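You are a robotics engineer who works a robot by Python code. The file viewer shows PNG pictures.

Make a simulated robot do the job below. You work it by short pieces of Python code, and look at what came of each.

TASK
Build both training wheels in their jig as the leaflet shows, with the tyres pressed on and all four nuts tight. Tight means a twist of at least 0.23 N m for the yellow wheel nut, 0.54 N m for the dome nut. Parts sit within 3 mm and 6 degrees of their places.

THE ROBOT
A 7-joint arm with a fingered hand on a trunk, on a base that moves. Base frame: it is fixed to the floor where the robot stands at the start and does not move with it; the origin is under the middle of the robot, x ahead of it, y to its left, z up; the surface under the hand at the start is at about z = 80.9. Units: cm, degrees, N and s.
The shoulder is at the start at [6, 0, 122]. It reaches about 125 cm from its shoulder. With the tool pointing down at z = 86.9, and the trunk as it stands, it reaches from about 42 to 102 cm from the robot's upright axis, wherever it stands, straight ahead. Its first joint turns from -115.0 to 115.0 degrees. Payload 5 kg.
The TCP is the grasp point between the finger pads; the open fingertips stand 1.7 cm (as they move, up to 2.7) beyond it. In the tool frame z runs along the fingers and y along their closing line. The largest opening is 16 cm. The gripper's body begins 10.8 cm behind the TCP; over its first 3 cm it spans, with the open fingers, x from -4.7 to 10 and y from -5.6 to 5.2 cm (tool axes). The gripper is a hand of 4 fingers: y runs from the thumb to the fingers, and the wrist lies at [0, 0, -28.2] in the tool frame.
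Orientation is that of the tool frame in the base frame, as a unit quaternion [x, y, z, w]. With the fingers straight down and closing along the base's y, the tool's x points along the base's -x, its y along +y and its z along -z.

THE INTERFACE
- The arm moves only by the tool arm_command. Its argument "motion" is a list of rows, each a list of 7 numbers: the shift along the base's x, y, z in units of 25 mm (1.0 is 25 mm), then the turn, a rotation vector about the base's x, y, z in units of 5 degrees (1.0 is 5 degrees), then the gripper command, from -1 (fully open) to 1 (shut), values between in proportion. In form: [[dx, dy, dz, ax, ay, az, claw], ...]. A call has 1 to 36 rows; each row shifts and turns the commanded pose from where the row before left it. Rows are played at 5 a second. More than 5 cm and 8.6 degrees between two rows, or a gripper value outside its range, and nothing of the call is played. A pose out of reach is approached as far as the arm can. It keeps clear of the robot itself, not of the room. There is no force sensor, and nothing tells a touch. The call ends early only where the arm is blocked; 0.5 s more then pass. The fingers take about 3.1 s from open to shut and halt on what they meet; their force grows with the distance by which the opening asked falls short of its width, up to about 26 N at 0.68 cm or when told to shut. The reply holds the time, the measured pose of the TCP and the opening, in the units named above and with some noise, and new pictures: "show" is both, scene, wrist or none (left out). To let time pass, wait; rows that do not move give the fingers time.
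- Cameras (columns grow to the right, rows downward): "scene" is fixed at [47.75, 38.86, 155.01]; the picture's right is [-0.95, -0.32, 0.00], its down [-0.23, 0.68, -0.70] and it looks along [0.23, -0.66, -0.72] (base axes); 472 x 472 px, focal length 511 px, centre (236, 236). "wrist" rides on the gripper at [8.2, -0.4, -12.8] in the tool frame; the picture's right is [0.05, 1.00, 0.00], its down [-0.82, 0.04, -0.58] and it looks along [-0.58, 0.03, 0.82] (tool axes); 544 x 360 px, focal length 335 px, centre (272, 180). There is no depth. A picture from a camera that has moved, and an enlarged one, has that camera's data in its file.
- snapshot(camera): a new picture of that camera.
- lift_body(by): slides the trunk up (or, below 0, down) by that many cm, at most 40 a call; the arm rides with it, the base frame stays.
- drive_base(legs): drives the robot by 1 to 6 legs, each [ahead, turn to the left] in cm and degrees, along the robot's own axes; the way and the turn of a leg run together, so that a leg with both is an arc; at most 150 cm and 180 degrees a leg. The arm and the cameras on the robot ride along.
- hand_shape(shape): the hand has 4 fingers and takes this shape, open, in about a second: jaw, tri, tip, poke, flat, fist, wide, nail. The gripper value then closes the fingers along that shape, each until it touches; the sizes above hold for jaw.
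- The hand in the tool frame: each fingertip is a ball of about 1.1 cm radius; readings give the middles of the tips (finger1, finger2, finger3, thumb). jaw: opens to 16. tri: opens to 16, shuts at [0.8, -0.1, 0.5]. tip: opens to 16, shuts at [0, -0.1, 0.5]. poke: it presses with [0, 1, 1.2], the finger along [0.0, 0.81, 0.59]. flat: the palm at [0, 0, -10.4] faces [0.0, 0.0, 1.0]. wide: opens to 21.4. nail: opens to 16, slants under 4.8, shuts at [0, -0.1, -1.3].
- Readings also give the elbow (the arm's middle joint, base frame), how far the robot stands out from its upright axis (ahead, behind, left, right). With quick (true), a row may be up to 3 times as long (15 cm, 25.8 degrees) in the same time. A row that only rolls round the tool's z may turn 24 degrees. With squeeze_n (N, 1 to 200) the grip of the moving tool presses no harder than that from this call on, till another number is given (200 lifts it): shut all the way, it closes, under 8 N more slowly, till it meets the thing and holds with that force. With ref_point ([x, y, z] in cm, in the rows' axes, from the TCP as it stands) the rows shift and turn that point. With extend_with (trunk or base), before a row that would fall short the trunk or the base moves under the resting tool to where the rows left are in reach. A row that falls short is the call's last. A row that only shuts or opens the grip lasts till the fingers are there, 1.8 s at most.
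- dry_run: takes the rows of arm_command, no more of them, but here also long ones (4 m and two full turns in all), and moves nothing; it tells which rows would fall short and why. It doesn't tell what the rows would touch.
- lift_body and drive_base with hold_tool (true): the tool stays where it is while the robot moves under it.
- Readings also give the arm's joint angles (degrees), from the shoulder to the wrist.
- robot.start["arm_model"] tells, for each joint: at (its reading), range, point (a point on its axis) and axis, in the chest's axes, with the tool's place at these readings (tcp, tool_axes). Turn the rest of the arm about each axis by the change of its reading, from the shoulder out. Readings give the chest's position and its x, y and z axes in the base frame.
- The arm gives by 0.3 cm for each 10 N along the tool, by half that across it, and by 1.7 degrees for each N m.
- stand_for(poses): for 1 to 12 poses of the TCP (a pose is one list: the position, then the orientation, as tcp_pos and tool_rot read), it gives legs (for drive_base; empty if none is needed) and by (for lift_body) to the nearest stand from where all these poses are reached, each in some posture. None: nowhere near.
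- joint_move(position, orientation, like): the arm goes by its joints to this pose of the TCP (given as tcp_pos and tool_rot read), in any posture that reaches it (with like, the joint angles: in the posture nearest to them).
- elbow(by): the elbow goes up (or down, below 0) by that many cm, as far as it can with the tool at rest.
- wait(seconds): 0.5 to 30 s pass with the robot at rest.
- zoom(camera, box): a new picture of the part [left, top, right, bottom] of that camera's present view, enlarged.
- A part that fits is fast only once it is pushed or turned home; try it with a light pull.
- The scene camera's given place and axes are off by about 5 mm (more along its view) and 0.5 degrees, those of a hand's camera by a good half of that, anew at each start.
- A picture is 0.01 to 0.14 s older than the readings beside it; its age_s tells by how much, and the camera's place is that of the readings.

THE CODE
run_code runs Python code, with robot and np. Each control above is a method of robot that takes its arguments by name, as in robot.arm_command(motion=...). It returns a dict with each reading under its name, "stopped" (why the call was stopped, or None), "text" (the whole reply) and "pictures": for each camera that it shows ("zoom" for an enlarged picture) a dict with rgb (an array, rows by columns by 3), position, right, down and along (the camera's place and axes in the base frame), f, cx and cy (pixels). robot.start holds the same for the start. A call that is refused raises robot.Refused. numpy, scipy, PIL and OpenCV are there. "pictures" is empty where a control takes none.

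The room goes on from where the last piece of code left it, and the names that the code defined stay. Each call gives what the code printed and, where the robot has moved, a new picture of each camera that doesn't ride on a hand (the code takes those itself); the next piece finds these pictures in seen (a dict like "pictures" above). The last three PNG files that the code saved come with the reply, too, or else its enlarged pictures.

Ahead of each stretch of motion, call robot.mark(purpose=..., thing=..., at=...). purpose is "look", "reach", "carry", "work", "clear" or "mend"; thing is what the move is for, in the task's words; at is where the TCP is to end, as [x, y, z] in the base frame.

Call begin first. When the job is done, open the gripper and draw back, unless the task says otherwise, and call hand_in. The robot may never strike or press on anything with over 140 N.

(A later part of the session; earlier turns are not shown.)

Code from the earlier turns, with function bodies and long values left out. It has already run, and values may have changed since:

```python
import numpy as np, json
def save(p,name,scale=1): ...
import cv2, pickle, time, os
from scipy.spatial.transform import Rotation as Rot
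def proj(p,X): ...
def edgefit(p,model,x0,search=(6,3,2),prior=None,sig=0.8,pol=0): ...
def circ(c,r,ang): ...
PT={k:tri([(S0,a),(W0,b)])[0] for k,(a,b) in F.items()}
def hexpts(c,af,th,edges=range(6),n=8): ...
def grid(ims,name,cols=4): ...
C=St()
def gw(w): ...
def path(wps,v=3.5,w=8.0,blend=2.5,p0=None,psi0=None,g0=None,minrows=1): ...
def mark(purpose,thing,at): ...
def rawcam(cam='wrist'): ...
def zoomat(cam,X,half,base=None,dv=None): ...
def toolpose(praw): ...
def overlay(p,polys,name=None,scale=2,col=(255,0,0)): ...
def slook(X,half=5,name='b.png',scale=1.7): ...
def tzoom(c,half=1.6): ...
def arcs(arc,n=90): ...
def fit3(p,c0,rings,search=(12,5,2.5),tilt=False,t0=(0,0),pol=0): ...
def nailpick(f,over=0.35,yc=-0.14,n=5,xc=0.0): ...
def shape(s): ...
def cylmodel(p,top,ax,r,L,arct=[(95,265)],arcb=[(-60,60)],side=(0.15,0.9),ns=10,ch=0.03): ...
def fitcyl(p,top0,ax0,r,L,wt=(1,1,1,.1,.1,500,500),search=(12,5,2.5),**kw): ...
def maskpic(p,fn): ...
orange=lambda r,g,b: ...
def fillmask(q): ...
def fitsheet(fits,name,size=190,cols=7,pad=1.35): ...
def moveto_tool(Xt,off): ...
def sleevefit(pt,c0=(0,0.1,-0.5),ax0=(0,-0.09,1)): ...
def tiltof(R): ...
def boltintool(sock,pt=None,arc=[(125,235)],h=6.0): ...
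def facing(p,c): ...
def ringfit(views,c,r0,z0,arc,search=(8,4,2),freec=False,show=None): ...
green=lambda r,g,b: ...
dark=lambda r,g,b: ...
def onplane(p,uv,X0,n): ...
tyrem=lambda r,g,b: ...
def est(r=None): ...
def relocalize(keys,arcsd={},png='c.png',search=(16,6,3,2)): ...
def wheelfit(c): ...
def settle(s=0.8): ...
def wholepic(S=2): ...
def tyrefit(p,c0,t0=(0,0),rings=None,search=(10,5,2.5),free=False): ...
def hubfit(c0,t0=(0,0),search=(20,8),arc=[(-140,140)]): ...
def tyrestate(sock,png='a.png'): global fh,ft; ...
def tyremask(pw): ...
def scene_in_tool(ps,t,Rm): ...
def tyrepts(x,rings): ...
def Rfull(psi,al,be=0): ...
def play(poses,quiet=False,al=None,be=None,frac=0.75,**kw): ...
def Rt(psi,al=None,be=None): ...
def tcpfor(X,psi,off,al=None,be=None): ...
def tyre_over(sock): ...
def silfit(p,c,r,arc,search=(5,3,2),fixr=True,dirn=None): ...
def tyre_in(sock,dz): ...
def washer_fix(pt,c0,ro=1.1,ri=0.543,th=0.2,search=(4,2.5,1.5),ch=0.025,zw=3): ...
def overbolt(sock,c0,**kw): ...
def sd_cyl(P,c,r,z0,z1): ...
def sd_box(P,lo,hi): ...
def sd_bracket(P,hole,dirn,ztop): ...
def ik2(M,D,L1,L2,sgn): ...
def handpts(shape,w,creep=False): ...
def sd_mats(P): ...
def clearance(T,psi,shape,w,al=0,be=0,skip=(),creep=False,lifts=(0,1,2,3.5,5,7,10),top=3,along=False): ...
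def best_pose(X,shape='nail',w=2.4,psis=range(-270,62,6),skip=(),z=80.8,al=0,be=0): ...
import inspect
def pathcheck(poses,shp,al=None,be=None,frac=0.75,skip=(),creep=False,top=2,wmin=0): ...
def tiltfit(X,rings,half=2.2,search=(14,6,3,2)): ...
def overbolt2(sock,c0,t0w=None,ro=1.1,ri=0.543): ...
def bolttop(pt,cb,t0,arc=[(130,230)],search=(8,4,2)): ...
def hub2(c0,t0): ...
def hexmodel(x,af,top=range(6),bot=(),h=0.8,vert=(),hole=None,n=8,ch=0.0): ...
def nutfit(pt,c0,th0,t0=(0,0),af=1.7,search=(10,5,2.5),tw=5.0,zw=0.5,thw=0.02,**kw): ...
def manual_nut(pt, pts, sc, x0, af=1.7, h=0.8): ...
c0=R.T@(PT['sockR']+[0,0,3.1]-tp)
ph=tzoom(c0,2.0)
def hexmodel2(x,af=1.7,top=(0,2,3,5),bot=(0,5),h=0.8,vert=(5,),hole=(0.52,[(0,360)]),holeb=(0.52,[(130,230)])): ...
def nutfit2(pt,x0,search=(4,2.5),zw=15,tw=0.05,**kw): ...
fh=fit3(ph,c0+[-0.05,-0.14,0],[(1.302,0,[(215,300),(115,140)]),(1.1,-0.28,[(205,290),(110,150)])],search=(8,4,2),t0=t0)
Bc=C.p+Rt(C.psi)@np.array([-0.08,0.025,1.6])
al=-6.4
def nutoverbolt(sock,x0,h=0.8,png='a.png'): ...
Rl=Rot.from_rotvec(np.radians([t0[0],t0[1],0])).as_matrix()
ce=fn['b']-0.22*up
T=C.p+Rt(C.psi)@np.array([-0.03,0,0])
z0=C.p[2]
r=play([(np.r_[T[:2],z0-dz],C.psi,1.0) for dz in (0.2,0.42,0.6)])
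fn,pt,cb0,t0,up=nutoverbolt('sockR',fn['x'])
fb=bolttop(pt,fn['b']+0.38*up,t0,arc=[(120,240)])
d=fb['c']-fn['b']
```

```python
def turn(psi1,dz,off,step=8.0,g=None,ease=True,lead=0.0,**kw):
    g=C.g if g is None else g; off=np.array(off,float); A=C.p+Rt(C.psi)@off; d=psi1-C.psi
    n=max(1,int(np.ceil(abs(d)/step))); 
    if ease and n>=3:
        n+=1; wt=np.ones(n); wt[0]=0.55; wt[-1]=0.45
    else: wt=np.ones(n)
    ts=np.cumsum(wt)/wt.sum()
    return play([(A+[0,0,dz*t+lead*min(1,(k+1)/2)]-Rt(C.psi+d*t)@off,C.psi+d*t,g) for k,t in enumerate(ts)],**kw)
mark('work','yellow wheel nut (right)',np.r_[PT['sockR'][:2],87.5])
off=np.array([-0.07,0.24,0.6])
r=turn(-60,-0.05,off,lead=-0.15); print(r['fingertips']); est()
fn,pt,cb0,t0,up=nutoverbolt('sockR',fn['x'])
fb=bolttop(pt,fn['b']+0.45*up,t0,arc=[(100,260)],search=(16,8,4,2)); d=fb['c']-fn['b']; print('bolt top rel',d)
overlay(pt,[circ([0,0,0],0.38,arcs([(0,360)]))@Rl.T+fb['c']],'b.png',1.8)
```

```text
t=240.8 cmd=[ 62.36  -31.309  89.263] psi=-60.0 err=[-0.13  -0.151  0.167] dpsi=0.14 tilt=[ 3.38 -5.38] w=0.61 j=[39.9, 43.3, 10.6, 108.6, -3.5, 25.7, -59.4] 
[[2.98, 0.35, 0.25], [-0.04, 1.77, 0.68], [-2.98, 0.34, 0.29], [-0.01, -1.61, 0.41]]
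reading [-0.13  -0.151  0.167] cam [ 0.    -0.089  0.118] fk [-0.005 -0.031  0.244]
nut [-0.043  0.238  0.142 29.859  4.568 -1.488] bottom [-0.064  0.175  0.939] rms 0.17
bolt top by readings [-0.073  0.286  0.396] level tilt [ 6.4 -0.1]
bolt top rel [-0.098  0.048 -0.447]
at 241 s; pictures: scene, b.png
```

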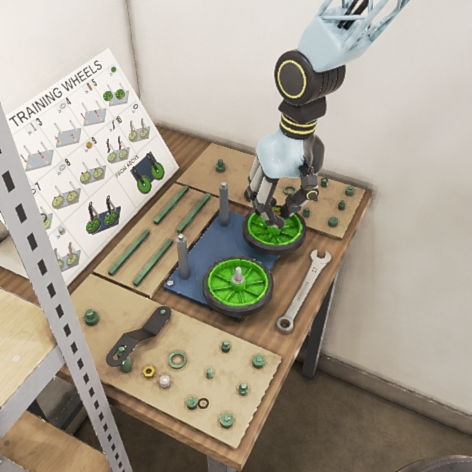

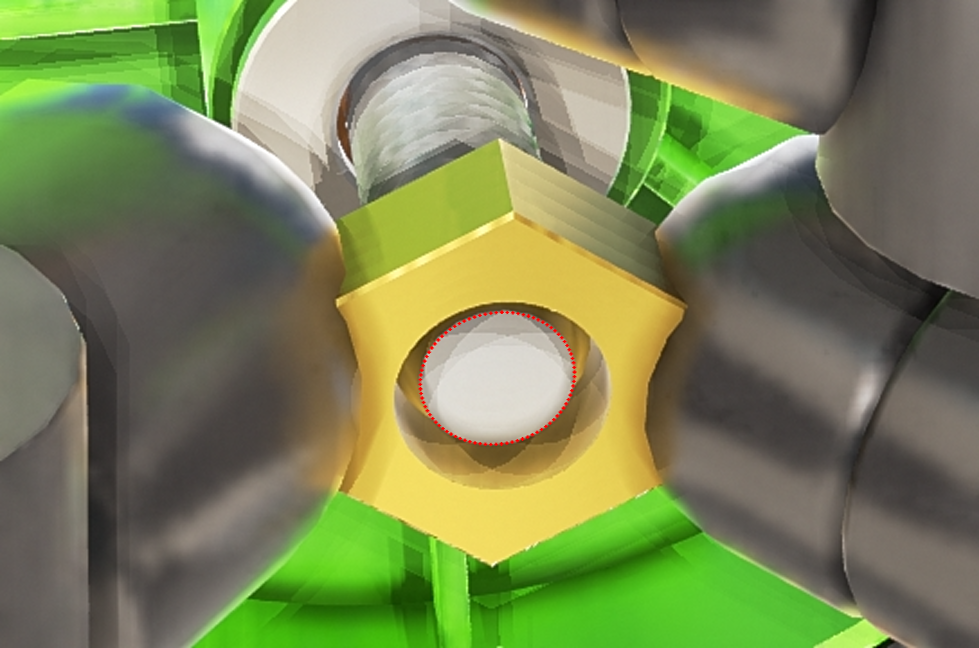

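```python
def depth_by_hole(fn,fb):
    # bolt top assumed on the nut's axis: slide along the ray
    cam=fn['p']['position']; d=fb['c']-cam; A=np.stack([d,fn['axis']],1); s=np.linalg.lstsq(A,fn['b']-cam,rcond=None)[0]; return s[1]
print('depth',depth_by_hole(fn,fb))
off=np.array([-0.06,0.21,0.6])
r=turn(-170,-0.15,off); print(r['fingertips']); est()
fn,pt,cb0,t0,up=nutoverbolt('sockR',fn['x'])
fb=bolttop(pt,fn['b']+0.7*up,t0,arc=[(60,300)],search=(16,8,4,2)); d=fb['c']-fn['b']; print('bolt top rel',d,'depth',depth_by_hole(fn,fb))
overlay(pt,[circ([0,0,0],0.38,arcs([(0,360)]))@Rl.T+fb['c']],'b.png',1.8)
slook(PT['sockR']+[0,0,5],4,'c.png',1.6)
```

```text
depth 0.6286388322844261
t=244.1 cmd=[ 62.64  -30.942  89.113] psi=-170.0 err=[-0.12  -0.068  0.137] dpsi=0.23 tilt=[-6.34 -1.03] w=0.61 j=[6.0, 46.1, -26.5, 109.1, 30.3, 27.6, 28.5] 
[[2.98, 0.35, 0.25], [-0.04, 1.77, 0.68], [-2.98, 0.34, 0.29], [-0.01, -1.66, 0.4]]
reading [-0.12  -0.068  0.137] cam [-0.011  0.076  0.2  ] fk [-0.087 -0.023  0.28 ]
nut [-0.068  0.22   0.175 29.987  4.283 -0.183] bottom [-0.07   0.16   0.973] rms 0.16
bolt top by readings [-0.024  0.397  0.339] level tilt [6.3 0.1]
bolt top rel [-0.048  0.085 -0.695] depth 0.785804856356212
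at 244 s; pictures: scene, b.png, c.png
```

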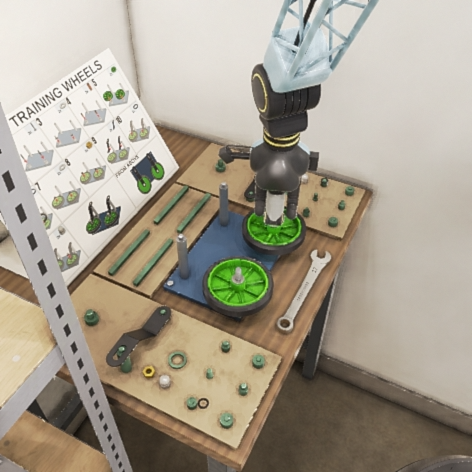

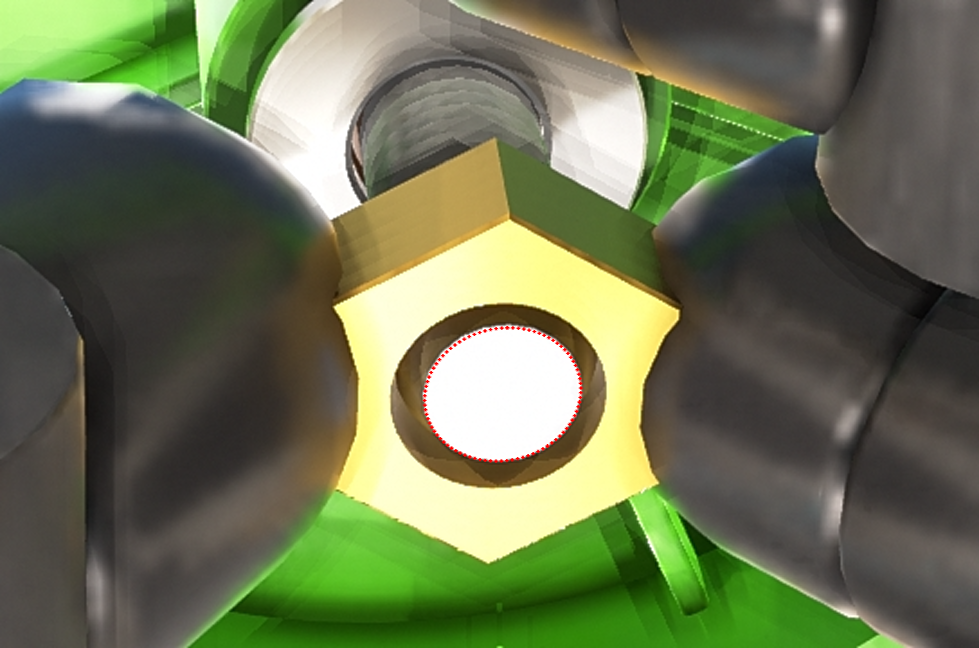

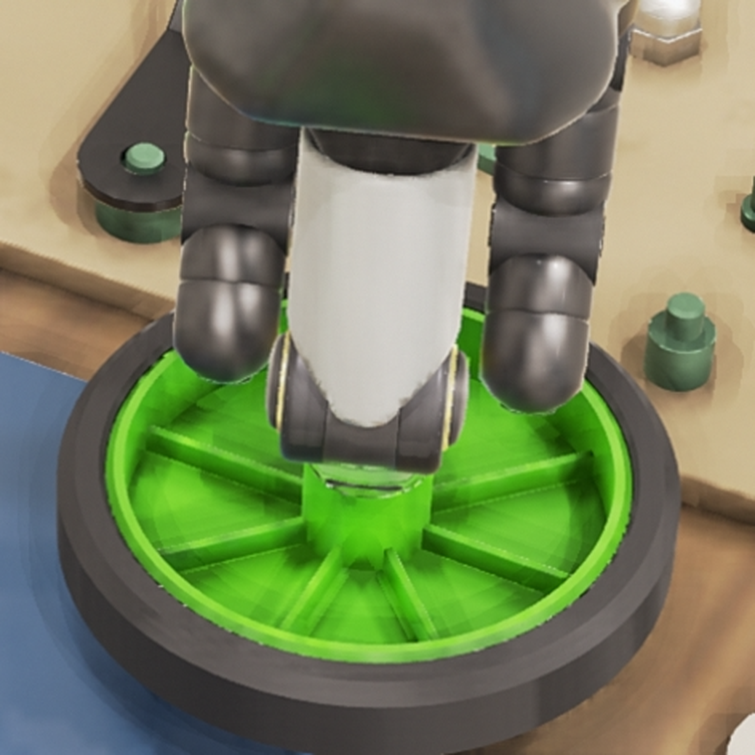

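```python
print(C.last['elbow'] if 'elbow' in C.last else [k for k in C.last])
r=play([(C.p-[0,0,0.15],C.psi,1.0),(C.p-[0,0,0.3],C.psi,1.0)]); print(r['fingertips']); est()
fn,pt,cb0,t0,up=nutoverbolt('sockR',fn['x'])
fb=bolttop(pt,fn['b']+0.93*up,t0,arc=[(0,360)],search=(20,10,4,2)); d=fb['c']-fn['b']; print('bolt top rel',d,'depth',depth_by_hole(fn,fb))
overlay(pt,[circ([0,0,0],0.38,arcs([(0,360)]))@Rl.T+fb['c']],'b.png',1.8)
```

```text
[44.35, -5.97, 153.87]
t=244.8 cmd=[ 62.64  -30.942  88.813] psi=-170.0 err=[-0.09  -0.148  0.207] dpsi=0.23 tilt=[-6.34 -1.03] w=0.61 j=[6.1, 46.4, -26.3, 109.0, 30.4, 27.3, 28.3] 
[[2.98, 0.35, 0.25], [-0.04, 1.77, 0.68], [-2.98, 0.34, 0.29], [-0.01, -1.66, 0.4]]
reading [-0.09  -0.148  0.207] cam [0.041 0.071 0.222] fk [-0.005 -0.027  0.267]
nut [-0.071  0.218  0.175 30.065  4.328  0.273] bottom [-0.067  0.158  0.973] rms 0.23
bolt top by readings [-0.077  0.413  0.063] level tilt [6.4 0.1]
bolt top rel [-0.082  0.112 -0.923] depth 1.0559082191217009
at 245 s; pictures: scene, b.png
```

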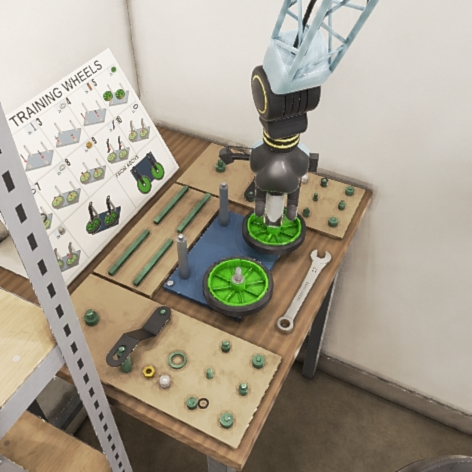

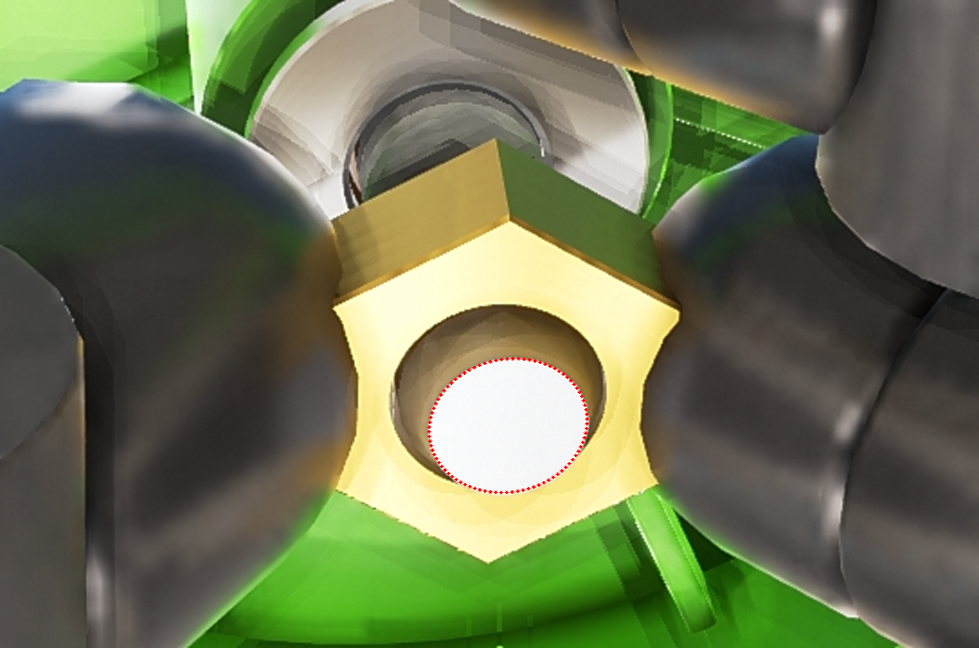

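```python
p0=C.p.copy()
r=play([(p0-[0,0,dz],C.psi,1.0) for dz in (0.3,0.6,0.8)]); print(r['fingertips']); est()
fn,pt,cb0,t0,up=nutoverbolt('sockR',fn['x'])
pt2=tzoom([0,0.2,0.3],2.2)
fb=bolttop(pt2,fn['b']+1.8*up,t0,arc=[(0,360)],search=(30,15,6,2)); d=fb['c']-fn['b']; print('bolt top rel',d,'depth',depth_by_hole(fn,fb))
overlay(pt2,[circ([0,0,0],0.38,arcs([(0,360)]))@Rl.T+fb['c']],'b.png',1.8)
```

```text
t=245.6 cmd=[ 62.64  -30.942  88.013] psi=-170.0 err=[-0.07  -0.138  0.127] dpsi=0.23 tilt=[-6.34 -1.03] w=0.61 j=[6.5, 47.0, -25.8, 109.0, 30.7, 26.6, 28.1] 
[[2.98, 0.35, 0.25], [-0.04, 1.77, 0.68], [-2.98, 0.34, 0.29], [-0.01, -1.66, 0.4]]
reading [-0.07  -0.138  0.127] cam [-0.035  0.141  0.157] fk [-0.095 -0.066  0.313]
nut [-0.094  0.218  0.215 30.306  4.722  0.778] bottom [-0.083  0.153  1.012] rms 0.2
bolt top by readings [-0.016  0.591 -0.788] level tilt [6.4 0.2]
bolt top rel [ 0.002  0.192 -1.79 ] depth 1.7747170110138633
at 246 s; pictures: scene, b.png
```

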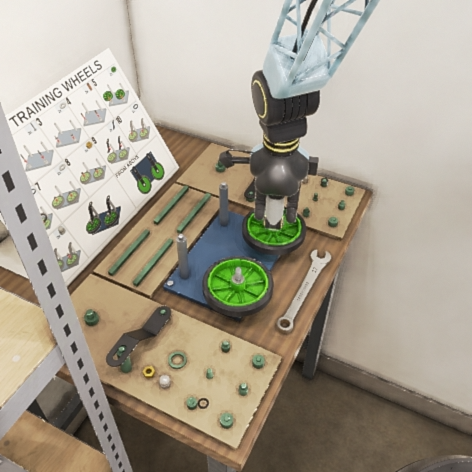

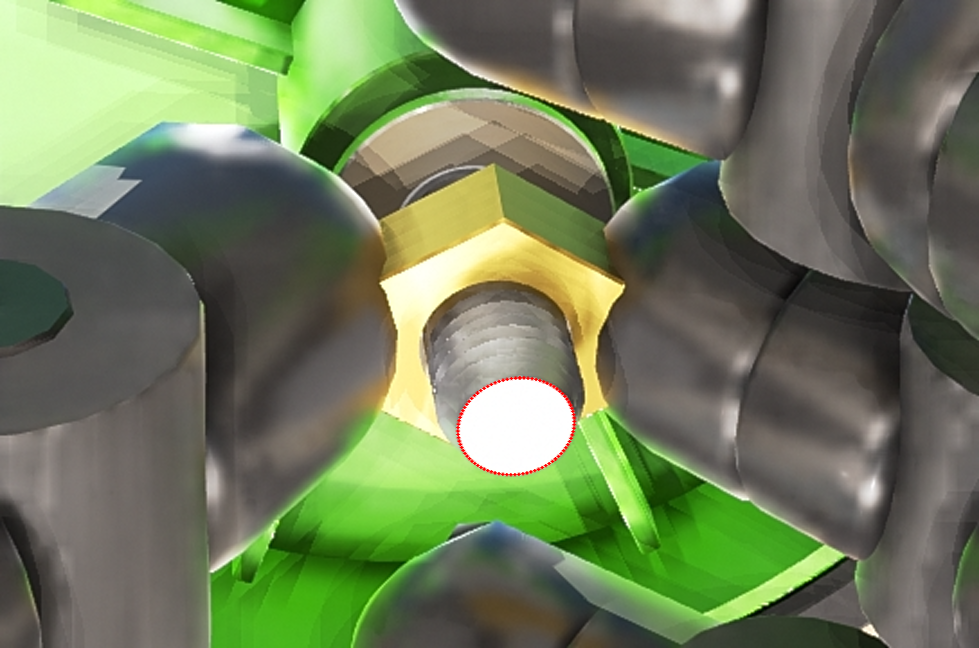

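```python
p0=C.p.copy()
r=play([(p0-[0,0,0.22],C.psi,1.0),(p0-[0,0,0.22],C.psi,gw(2.8))]); print(r['fingertips'])
pt2=tzoom([0,0.2,0.6],2.2); save(pt2,'b.png',1.8)
```

```text
t=247.1 cmd=[ 62.64  -30.942  87.793] psi=-170.0 err=[ 0.    -0.128  0.237] dpsi=0.23 tilt=[-6.34 -1.03] w=2.77 j=[6.6, 47.2, -25.6, 108.9, 30.8, 26.4, 28.0] 
[[2.95, 2.29, 0.69], [-0.03, 2.57, 0.57], [-3.03, 2.34, 0.64], [0.0, -2.67, 0.48]]
at 247 s; pictures: scene, b.png
```

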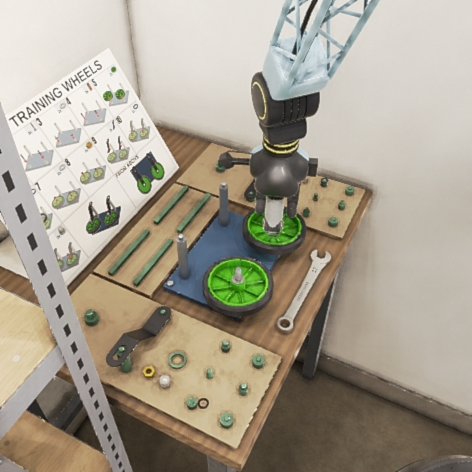

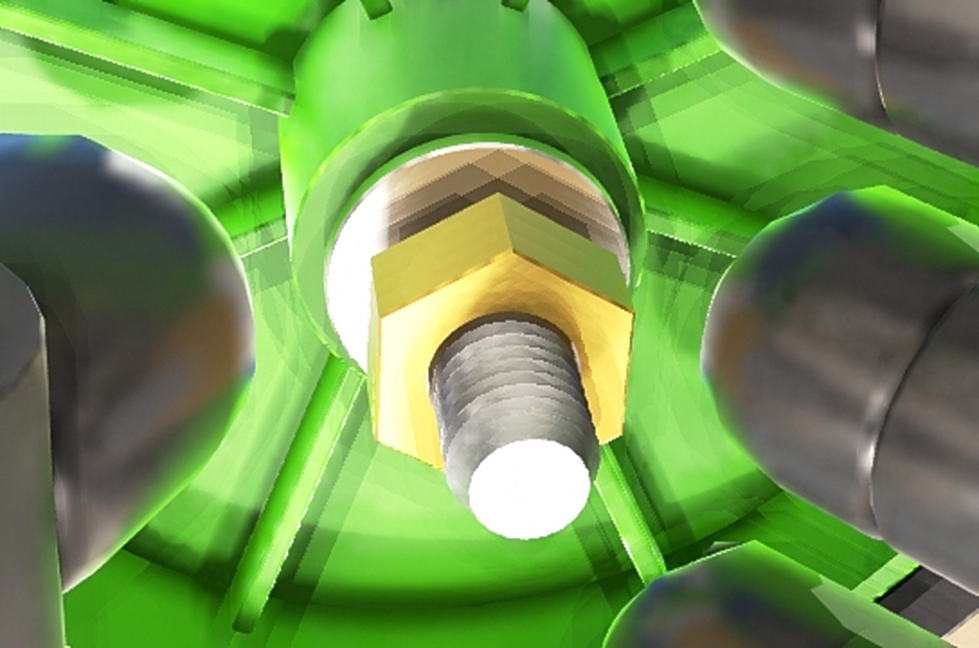

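```python
def stackmodel(x,t0,hubarc=[(-100,100)],top=True,h=0.8,vis=None,ztop=2.88):
    # x: hub centre(3), nut top above hub top, th
    Rl=Rot.from_rotvec(np.radians([t0[0],t0[1],0])).as_matrix(); As=[];Bs=[]
    def add(c,r,arc): As.append(circ(c,r,arcs(arc))); Bs.append(circ(c,r,arcs(arc)+.01))
    if hubarc: add([0,0,0],1.302,hubarc)
    if top: add([0,0,-ztop],0.38,[(0,360)])
    te,be_=vis
    A,B=hexpts([0,0,-x[3]+.015],1.7,x[4],te); As.append(A); Bs.append(B)
    if len(be_): A,B=hexpts([0,0,-x[3]+h-.015],1.7,x[4],be_); As.append(A); Bs.append(B)
    return np.vstack(As)@Rl.T+x[:3],np.vstack(Bs)@Rl.T+x[:3]
def stackfit(sock,gap0,th0=30,hub0=None,search=(14,7,3,2),png='a.png',hubarc=[(-100,100)],pt=None,side=True):
    base=rawcam(); tp,R=toolpose(base); t0=tiltof(R)
    c0=R.T@(PT[sock]+[0,0,3.1]-tp) if hub0 is None else np.array(hub0)
    pt=pt or tzoom(c0+[0,0,-1.4],2.3)
    wrap=lambda a:(a+180)%360-180
    nr=[wrap(th0+60*i) for i in range(6)]
    vis=([i for i in range(6) if abs(nr[i])<(115 if side else 65)],[i for i in range(6) if abs(nr[i])<65])
    x0=np.r_[c0,gap0+0.3+0.8,th0]
    # coarse start from the bolt's top
    up=R.T@[0,0,1]; fb=bolttop(pt,c0+2.88*up,t0,arc=[(0,360)],search=(30,12,4)); x0[:3]=fb['c']-2.88*up
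    m=lambda x:stackmodel(x,t0,hubarc,vis=vis)
    x,rms,e=edgefit(pt,m,x0,search,prior=lambda x:(x-x0)*[.3,.3,1,.3,.01])
    f=dict(c=x[:3],x=x,gap=x[3]-1.1,th=x[4],rms=rms,uv=proj(pt,x[:3]+1.3*up)[0],poly=proj(pt,m(x)[0]),p=pt,up=up,mag=1)
    f['axis_cmd']=C.p+Rt(C.psi)@x[:3]; f['thbase']=(C.psi+180-x[4])%60
    print('hub',x[:3],'gap',round(f['gap'],3),'th',round(x[4],1),'rms',round(rms,2),'| hub in cmd frame',f['axis_cmd'],'flats in base',round(f['thbase'],1))
    if png: fitsheet([('s',f)],png,650,pad=1.15)
    return f
fs=stackfit('sockR',0.55)
```

```text
hub [-0.091  0.097  1.708] gap 0.533 th 30.4 rms 0.24 | hub in cmd frame [ 62.6   -31.24   86.107] flats in base 39.6
at 247 s; pictures: a.png
```

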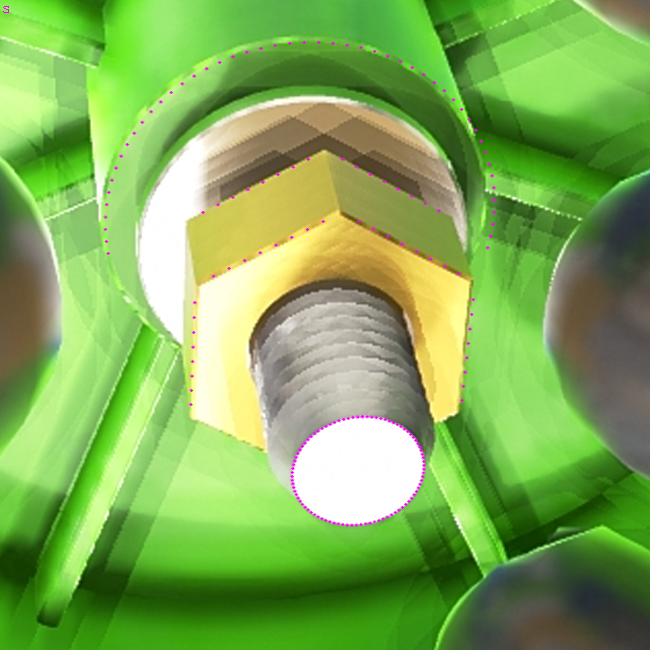

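```python
AX=np.array([0,-0.06,0])
hub=fs['axis_cmd'].copy()
T=np.r_[hub[:2],hub[2]+1.633+0.22]-Rt(-170.4,0,0)@AX
r=play(path([(T,-170.4,gw(2.8))],minrows=3),al=0,be=0,frac=1.0)
fs=stackfit('sockR',0.53)
def rollrows(d,dz,g,step=20):
    n=int(np.ceil(abs(d)/step)); return [[0,0,dz/n/2.5,0,0,d/n/5,g]]*n
for d in (-120,-180):
    print(robot.dry_run(motion=rollrows(d,-0.05,gw(1.35)))['text'][:700])
```

```text
t=248.2 cmd=[ 62.61  -31.299  87.96 ] psi=-170.4 err=[-0.12  -0.211  0.18 ] dpsi=0.16 tilt=[-0.23 -0.02] w=2.89 j=[11.5, 47.5, -22.9, 105.9, 31.6, 32.8, 25.5] 
hub [ 0.049 -0.134  1.767] gap 0.547 th 30.9 rms 0.25 | hub in cmd frame [ 62.636 -31.159  86.193] flats in base 38.7
every row is in reach
fingertips at the last pose, as now bent (base frame): [[59.2, -33.4, 87.4], [60.2, -30.5, 87.4], [61.3, -27.8, 87.4], [65.1, -32.4, 87.6]]
would fall short: row 9 (row 9: joint 7 at its end (1 is at the shoulder); short by 0.0 cm and 3.0 degrees; another posture of the arm reaches the last pose; with extend_with the robot looks for a place from which the rows are in reach)
fingertips at the last pose, as now bent (base frame): [[59.2, -29.5, 87.4], [62.1, -28.9, 87.4], [65.1, -28.5, 87.4], [63.0, -34.1, 87.6]]
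at 248 s; pictures: scene, a.png
```

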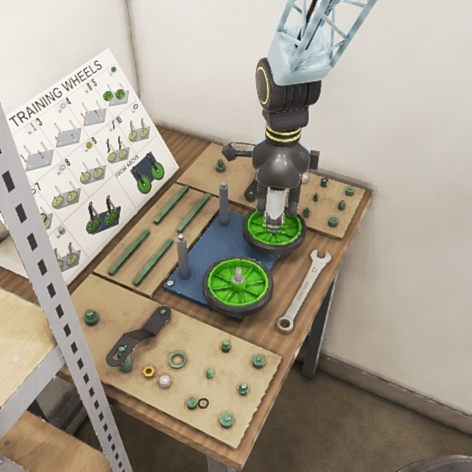

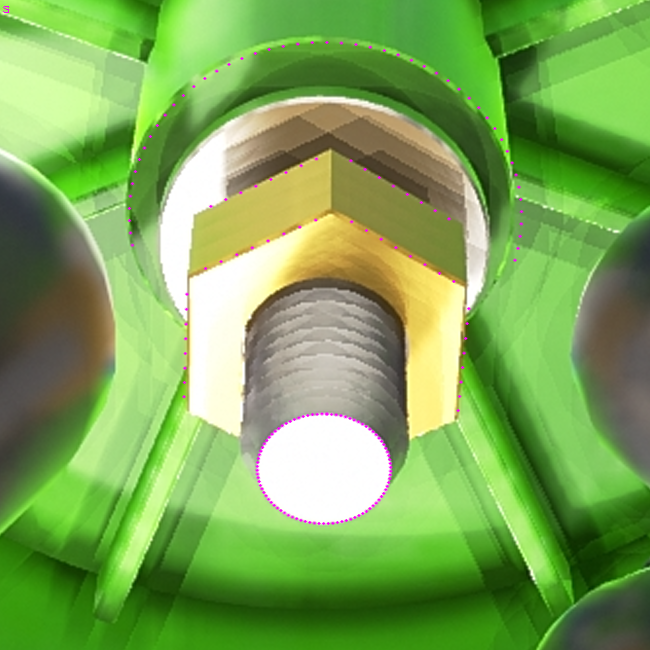

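```python
A=np.r_[fs['axis_cmd'][:2],C.p[2]]
T=A-Rt(C.psi)@AX
g=gw(1.3)
r=play([(T,C.psi,g),(T,C.psi,g),(T,C.psi,g)],squeeze_n=200); print(r['fingertips'])
try:
    r=turn(-290.4,-0.06,AX,step=20)
except robot.Refused as e:
    print('refused',e)
print(r['fingertips'],r['elbow'])
fs=stackfit('sockR',0.48,hub0=[0,-0.06,1.72],side=False)
```

```text
t=249.9 cmd=[ 62.646 -31.218  87.96 ] psi=-170.4 err=[-0.136 -0.072  0.1  ] dpsi=0.27 tilt=[0. 0.] w=1.21 j=[11.7, 47.5, -22.8, 105.7, 31.6, 33.2, 25.5] 
[[3.0, 1.18, 0.57], [-0.07, 1.88, 0.72], [-2.97, 1.37, 0.58], [0.0, -1.75, 0.4]]
t=251.8 cmd=[ 62.58  -31.138  87.9  ] psi=-290.4 err=[-0.06  -0.062  0.03 ] dpsi=0.04 tilt=[-0.03 -0.16] w=1.21 j=[-5.5, 56.9, -47.2, 106.0, 59.4, 45.7, 125.8] 
[[3.0, 1.53, 0.64], [-0.08, 1.77, 0.71], [-3.03, 1.76, 0.54], [0.0, -2.08, 0.55]] [49.56, 0.83, 146.68]
hub [-0.094 -0.041  1.963] gap 0.394 th 17.1 rms 0.48 | hub in cmd frame [ 62.651 -31.064  85.937] flats in base 52.5
at 252 s; pictures: scene, a.png
```

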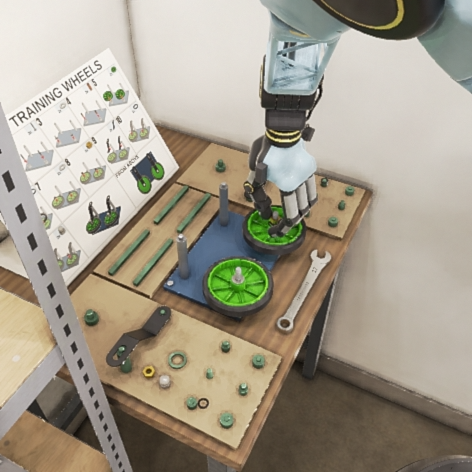

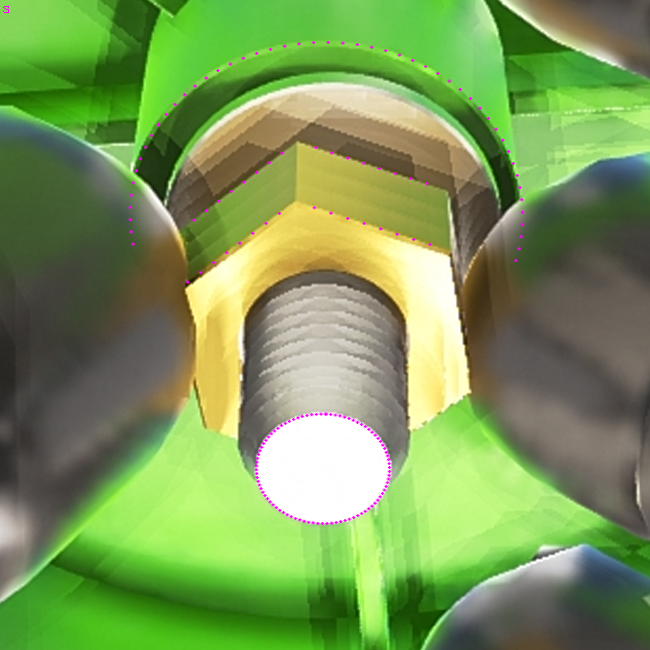

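```python
g=gw(2.8)
r=play([(C.p.copy(),C.psi,g)])
fs=stackfit('sockR',0.39,th0=17,hub0=[0,-0.06,1.72])
```

```text
t=253.1 cmd=[ 62.58  -31.138  87.9  ] psi=-290.4 err=[-0.03  -0.062  0.01 ] dpsi=0.13 tilt=[-0.03 -0.16] w=2.8 j=[-5.5, 56.9, -47.2, 106.0, 59.3, 45.7, 125.7] 
hub [-0.118 -0.024  1.996] gap 0.381 th 17.4 rms 0.41 | hub in cmd frame [ 62.644 -31.036  85.904] flats in base 52.2
at 253 s; pictures: scene, a.png
```

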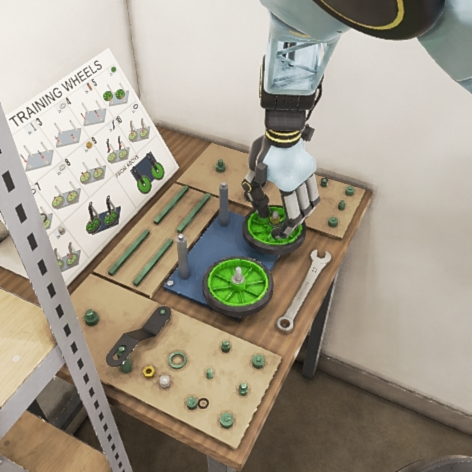

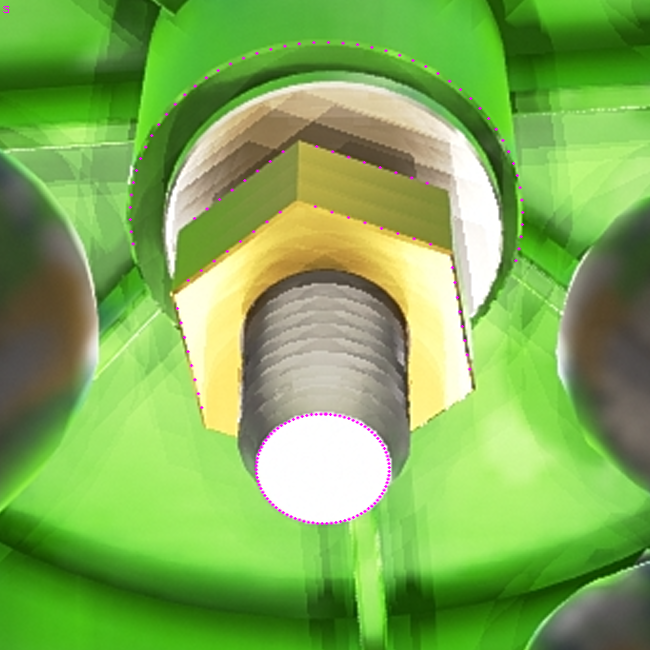

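```python
def stackfit(sock,gap0,th0=30,search=(14,7,3,2),png='a.png',hubarc=[(-100,100)],side=True,zhub=None):
    base=rawcam(); tp,R=toolpose(base); t0=tiltof(R)
    ztcp=(tp[2]+C.last['tcp_pos'][2]+C.p[2]+0.12)/3
    c0=R.T@(PT[sock]+[0,0,3.1]-np.r_[tp[:2],ztcp])
    pt=tzoom(c0+[0,0,-1.4],2.3)
    wrap=lambda a:(a+180)%360-180
    up=R.T@[0,0,1]; fb=bolttop(pt,c0+2.88*up,t0,arc=[(0,360)],search=(30,12,4)); c1=fb['c']-2.88*up
    best=None
    for th in (np.atleast_1d(th0)):
      for gp in np.atleast_1d(gap0):
        nr=[wrap(th+60*i) for i in range(6)]
        vis=([i for i in range(6) if abs(nr[i])<(115 if side else 65)],[i for i in range(6) if abs(nr[i])<65])
        x0=np.r_[c1,gp+1.1,th,t0]
        m=lambda x:stackmodel(x[:5],x[5:],hubarc,vis=vis)
        x,rms,e=edgefit(pt,m,x0,search,prior=lambda x:(x-x0)*[.3,.3,40,.3,.01,.3,.3])
        cost=np.mean(np.minimum(np.linalg.norm(proj(pt,m(x)[0])-e,axis=1),3))
        if best is None or cost<best[0]: best=(cost,x,rms,proj(pt,m(x)[0]))
    cost,x,rms,poly=best; Rl=Rot.from_rotvec(np.radians([x[5],x[6],0])).as_matrix(); nut=x[:3]+Rl@[0,0,-x[3]+0.4]
    f=dict(c=x[:3],x=x,gap=x[3]-1.1,th=x[4],rms=rms,uv=proj(pt,x[:3]+1.3*up)[0],poly=poly,p=pt,up=up,mag=1,nut=nut)
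    f['axis_cmd']=C.p+Rt(C.psi)@nut; f['thbase']=(C.psi+180-x[4])%60
    print('nut mid',nut,'gap',round(f['gap'],3),'th',round(x[4],1),'lean',(x[5:]-t0).round(1),'cost',round(cost,2),'| in cmd frame',f['axis_cmd'],'flats in base',round(f['thbase'],1))
    if png: fitsheet([('s',f)],png,650,pad=1.15)
    return f
fs=stackfit('sockR',0.39,th0=17)
```

```text
nut mid [-0.319 -0.046  1.213] gap 0.171 th 16.9 lean [ 0.8 -4. ] cost 0.96 | in cmd frame [ 62.735 -30.855  86.686] flats in base 52.7
at 253 s; pictures: a.png
```

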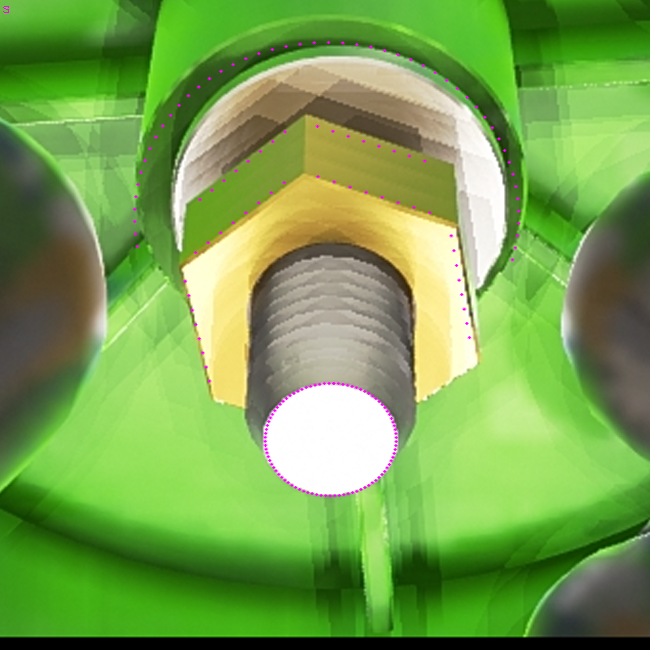

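```python
src=inspect.getsource(stackfit).replace('search=(14,7,3,2)','search=(7,4,2)').replace('[.3,.3,40,.3,.01,.3,.3]','[.3,.3,60,.3,.01,2.0,2.0]')
STACKSRC=src; exec(src)
fs=stackfit('sockR',[0.25,0.39,0.5],th0=17)
```

```text
nut mid [-0.087 -0.035  0.843] gap 0.361 th 17.7 lean [ 0.3 -1.1] cost 0.38 | in cmd frame [ 62.643 -31.068  87.056] flats in base 51.9
at 253 s; pictures: a.png
```

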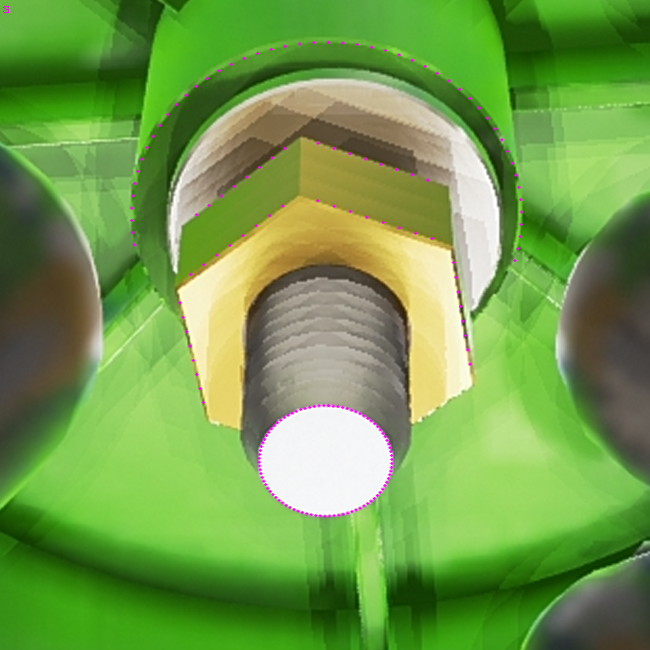

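```python
def rewind(psi1,A,z1,off,step=23.5,g=None):
    g=C.g if g is None else g; off=np.array(off,float); p0=C.p.copy(); p1=np.r_[A[:2],z1]-Rt(psi1)@off; d=psi1-C.psi
    n=max(2,int(np.ceil(abs(d)/step)))+1; wt=np.ones(n); wt[0]=.55; wt[-1]=.45; ts=np.cumsum(wt)/wt.sum()
    return play([(p0+(p1-p0)*t,C.psi+d*t,g) for t in ts])
AX=np.array([0,0.03,0])
r=rewind(21.9,[62.66,-31.24],87.8,AX); print(r['elbow'])
fs=stackfit('sockR',[0.3,0.4],th0=30)
```

```text
t=256.6 cmd=[ 62.671 -31.268  87.8  ] psi=21.9 err=[-0.111 -0.242  0.08 ] dpsi=0.00 tilt=[-0.25  0.07] w=2.84 j=[45.2, 47.2, 21.3, 105.7, -30.2, 32.6, -116.3] 
[35.29, -27.07, 152.34]
nut mid [-0.107  0.131  0.733] gap 0.37 th 29.7 lean [-0.4 -1. ] cost 0.42 | in cmd frame [ 62.722 -31.106  87.067] flats in base 52.2
at 257 s; pictures: scene, a.png
```

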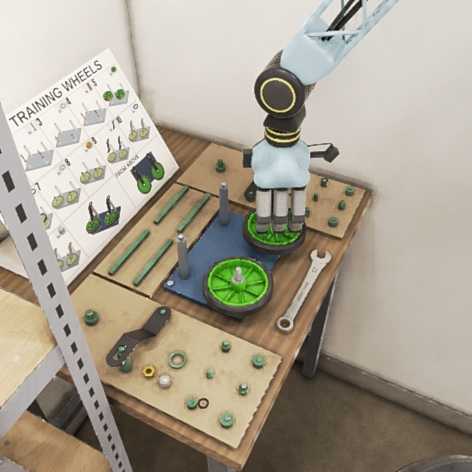

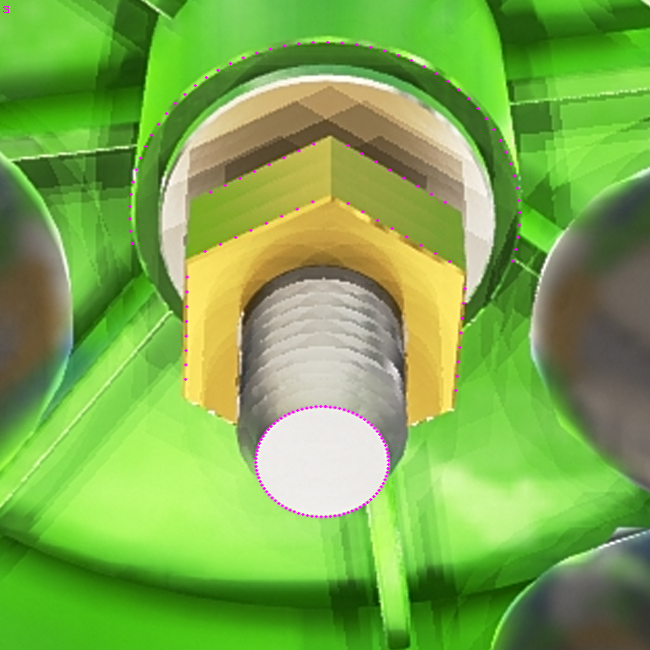

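```python
AXR=np.array([62.68,-31.12]); AX=np.array([0,0.06,0])
T=np.r_[AXR,87.76]-Rt(C.psi)@AX
g=gw(1.05)
r=play([(T,C.psi,g)]*3); print(r['fingertips'])
r=turn(C.psi-180,-0.13,AX,step=18); print(r['fingertips'])
fs=stackfit('sockR',[0.1,0.2,0.3],th0=[10,20,30],side=False,hubarc=[(-65,65)])
```

```text
t=257.7 cmd=[ 62.702 -31.176  87.76 ] psi=21.9 err=[-0.032 -0.094  0.05 ] dpsi=-0.22 tilt=[-0.11 -0.02] w=1.54 j=[45.1, 47.3, 21.2, 105.7, -30.1, 32.5, -116.0] 
[[3.01, 1.38, 0.53], [-0.06, 1.91, 0.63], [-3.01, 1.46, 0.55], [-0.04, -1.79, 0.24]]
t=260.4 cmd=[ 62.658 -31.064  87.63 ] psi=-158.1 err=[-0.098 -0.156  0.05 ] dpsi=-0.34 tilt=[0.11 0.02] w=1.04 j=[13.1, 47.3, -20.7, 105.7, 29.2, 32.5, 15.7] 
[[2.98, 1.34, 0.57], [0.05, 1.73, 0.65], [-3.02, 1.46, 0.61], [0.0, -1.66, 0.37]]
nut mid [-0.118  0.178  0.262] gap 0.445 th 18.0 lean [0.1 0.3] cost 0.44 | in cmd frame [ 62.615 -31.273  87.368] flats in base 3.9
at 260 s; pictures: scene, a.png
```

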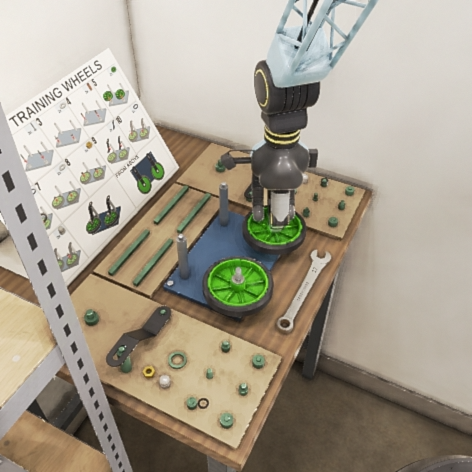

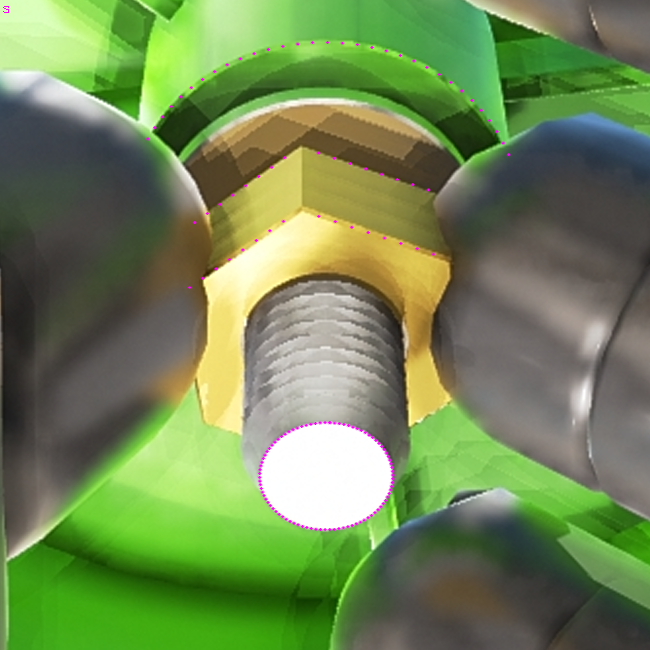

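```python
def nutheight(sock,gap0,th0=30,png='a.png',side=False,search=(6,3,2)):
    base=rawcam(); tp,R=toolpose(base); t0=tiltof(R)
    ztcp=(tp[2]+C.last['tcp_pos'][2]+C.p[2]+0.12)/3
    c0=R.T@(PT[sock]+[0,0,3.1]-np.r_[tp[:2],ztcp]); pt=tzoom(c0+[0,0,-1.7],1.9)
    wrap=lambda a:(a+180)%360-180
    up=R.T@[0,0,1]; fb=bolttop(pt,c0+2.88*up,t0,arc=[(0,360)],search=(30,12,4,2)); c1=fb['c']-2.88*up
    best=None
    for th in np.atleast_1d(th0):
      for gp in np.atleast_1d(gap0):
        nr=[wrap(th+60*i) for i in range(6)]
        vis=([i for i in range(6) if abs(nr[i])<(115 if side else 62)],[i for i in range(6) if abs(nr[i])<62])
        def m(x):
            A,B=stackmodel(np.r_[c1+[0,x[2],0],x[0],x[1]],t0,None,top=False,vis=vis); return A,B
        x0=np.array([gp+1.1,th,0]); x,rms,e=edgefit(pt,m,x0,search,prior=lambda x:(x-x0)*[.3,.01,20])
        cost=np.mean(np.minimum(np.linalg.norm(proj(pt,m(x)[0])-e,axis=1),3))
        if best is None or cost<best[0]: best=(cost,x,proj(pt,m(x)[0]))
    cost,x,poly=best; nut=c1+[0,x[2],0]+up*(x[0]-.4)
    f=dict(c=nut,gap=x[0]-1.1,th=x[1],uv=proj(pt,nut+0.7*up)[0],poly=np.vstack([poly,fb['poly']]),p=pt,mag=1,nut=nut,axis_cmd=C.p+Rt(C.psi)@nut,thbase=(C.psi+180-x[1])%60)
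    print('nut mid',nut,'gap',round(f['gap'],3),'th',round(x[1],1),'cost',round(cost,2),'| cmd frame',f['axis_cmd'],'flats',round(f['thbase'],1))
    if png: fitsheet([('s',f)],png,600,pad=1.35)
    return f
f=nutheight('sockR',[0.1,0.25,0.4],[18,28])
```

```text
nut mid [-0.252  0.184  0.516] gap 0.363 th 18.9 cost 0.76 | cmd frame [ 62.492 -31.33   87.114] flats 3.0
at 260 s; pictures: a.png
```

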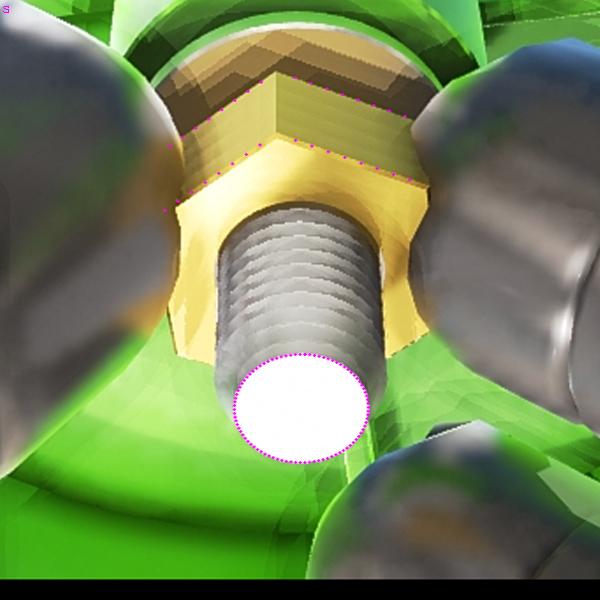

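```python
def yawR(R): return np.degrees(np.arctan2(-R[0,1],R[1,1]))
for i in range(5):
    tp,R=toolpose(rawcam()); print(tp-C.p,round((yawR(R)-C.psi+180)%360-180,3))
print(C.last['text'][:1500])
```

```text
[-0.011  0.002  0.093] -0.28
[-0.011  0.002  0.093] -0.28
[-0.011  0.002  0.093] -0.28
[-0.011  0.002  0.093] -0.28
[-0.011  0.002  0.093] -0.28
t: 260.4
tcp_pos: [62.56, -31.22, 87.68]
tool_rot: [0.982, 0.187, 0.0, -0.001]
width: 1.04
shape: jaw
fingertips: [[2.98, 1.34, 0.57], [0.05, 1.73, 0.65], [-3.02, 1.46, 0.61], [0.0, -1.66, 0.37]]
joint angles: [13.1, 47.3, -20.7, 105.7, 29.2, 32.5, 15.7]
elbow: [43.88, -10.68, 152.9]
joints allow a turn about the tool's z of: [180.0, -260.0]
trunk travel left (down, up): [-57.5, 41.5]
robot x, y, heading: [-0.15, -0.16, 0.1]
stands out: [72.7, 31.0, 35.0, 38.9]
chest position: [0.01, 0.05, 121.85]
chest axes: [[1.0, 0.0001, -0.0001], [-0.0001, 1.0, 0.0], [0.0001, 0.0, 1.0]]
at 260 s; pictures: none, as the robot has not moved
```

```python
r=turn(C.psi-120,-0.04,AX,step=18); print(r['fingertips'])
r=play([(C.p.copy(),C.psi,gw(2.8))])
f=nutheight('sockR',[0.1,0.25,0.4],[10,20,30],side=True)
SN=[slook(PT['sockR']+[0,0,4.5],2.5,'b.png',1.7)]
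```

```text
t=262.5 cmd=[ 62.739 -31.128  87.59 ] psi=-278.1 err=[-0.019 -0.212  0.17 ] dpsi=0.07 tilt=[ 0.15 -0.17] w=1.0 j=[-4.2, 56.4, -45.3, 105.6, 57.8, 44.6, 114.7] 
[[2.94, 1.34, 0.66], [0.05, 1.73, 0.65], [-3.02, 1.46, 0.61], [0.0, -1.66, 0.37]]
t=263.4 cmd=[ 62.739 -31.128  87.59 ] psi=-278.1 err=[-0.019 -0.222  0.13 ] dpsi=0.23 tilt=[ 0.08 -0.09] w=2.72 j=[-4.2, 56.4, -45.2, 105.5, 57.7, 44.5, 114.5] 
nut mid [-0.048  0.156  0.51 ] gap 0.339 th 27.0 cost 0.54 | cmd frame [ 62.592 -31.059  87.08 ] flats 54.9
at 263 s; pictures: scene, a.png, b.png
```

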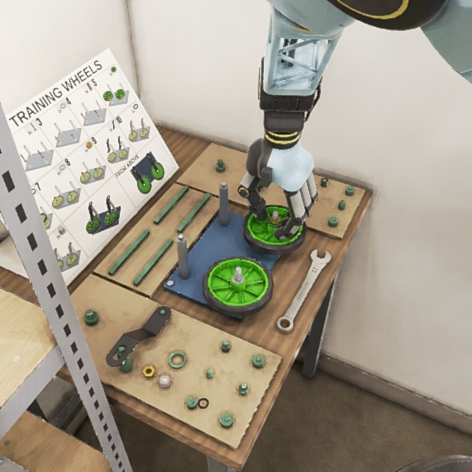

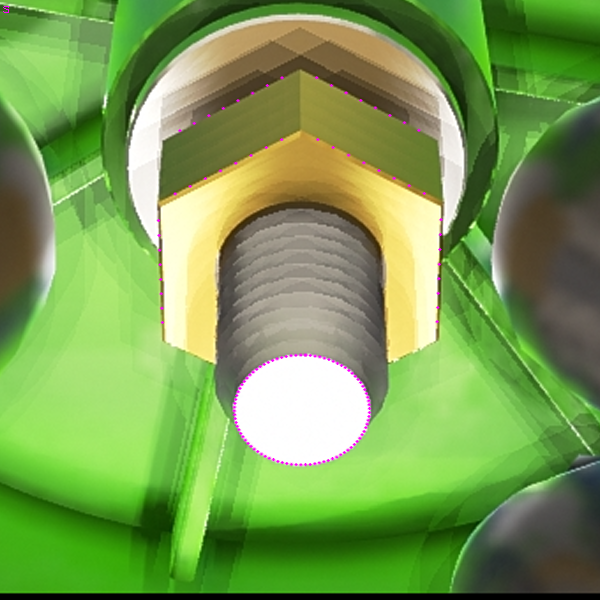

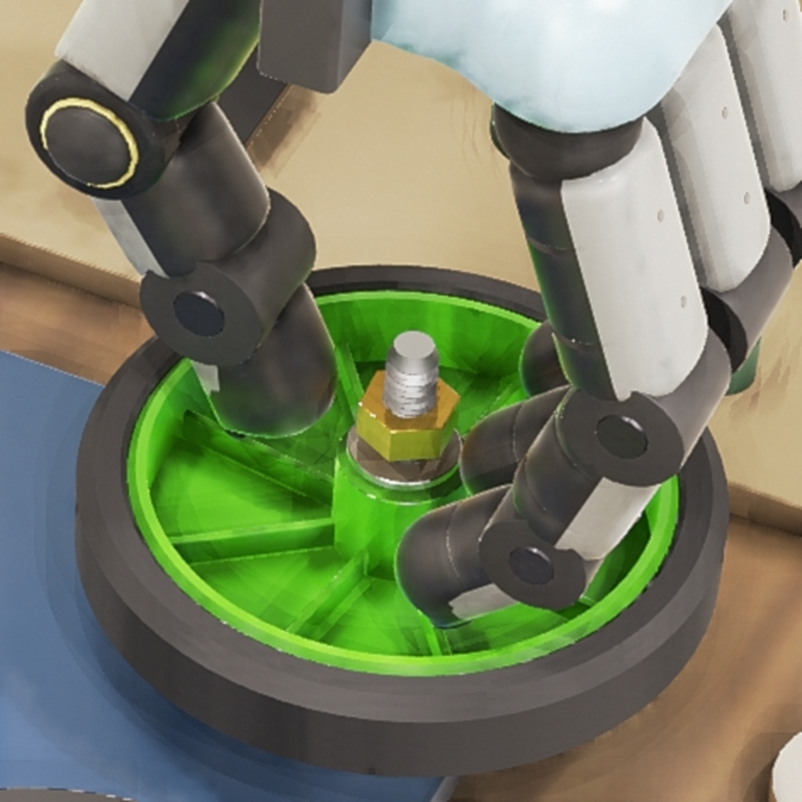

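```python
def zbox(cam,box,name=None,scale=2):
    p=robot.zoom(camera=cam,box=box)['pictures']['zoom']
    if name: save(p,name,scale)
    return p
a=zbox('scene',[0,110,80,190]); b=zbox('scene',[60,90,140,170]); c=zbox('scene',[100,50,180,130]); d=zbox('scene',[30,170,110,250])
grid([cv2.resize(q['rgb'],None,fx=1.4,fy=1.4,interpolation=cv2.INTER_CUBIC) for q in (a,b,c,d)],'a.png',2)
pt=tzoom([0,0.1,-0.4],0.9); save(pt,'b.png',2)
p=zoomat('scene',PT['sockL']+[0,0,4.5],2); im=p['rgb']; uv=proj(p,PT['sockL']+[0,0,4.6])[0].astype(int)
p2=zoomat('scene',PT['sockR']+[0,0,4.5],2); uv2=proj(p2,PT['sockR']+[0,0,4.6])[0].astype(int)
grid([cv2.resize(q['rgb'][u[1]-60:u[1]+60,u[0]-50:u[0]+50],None,fx=6,fy=6,interpolation=cv2.INTER_CUBIC) for q,u in ((p,uv),(p2,uv2))],'c.png',2)
```

```text
at 263 s; pictures: a.png, b.png, c.png
```

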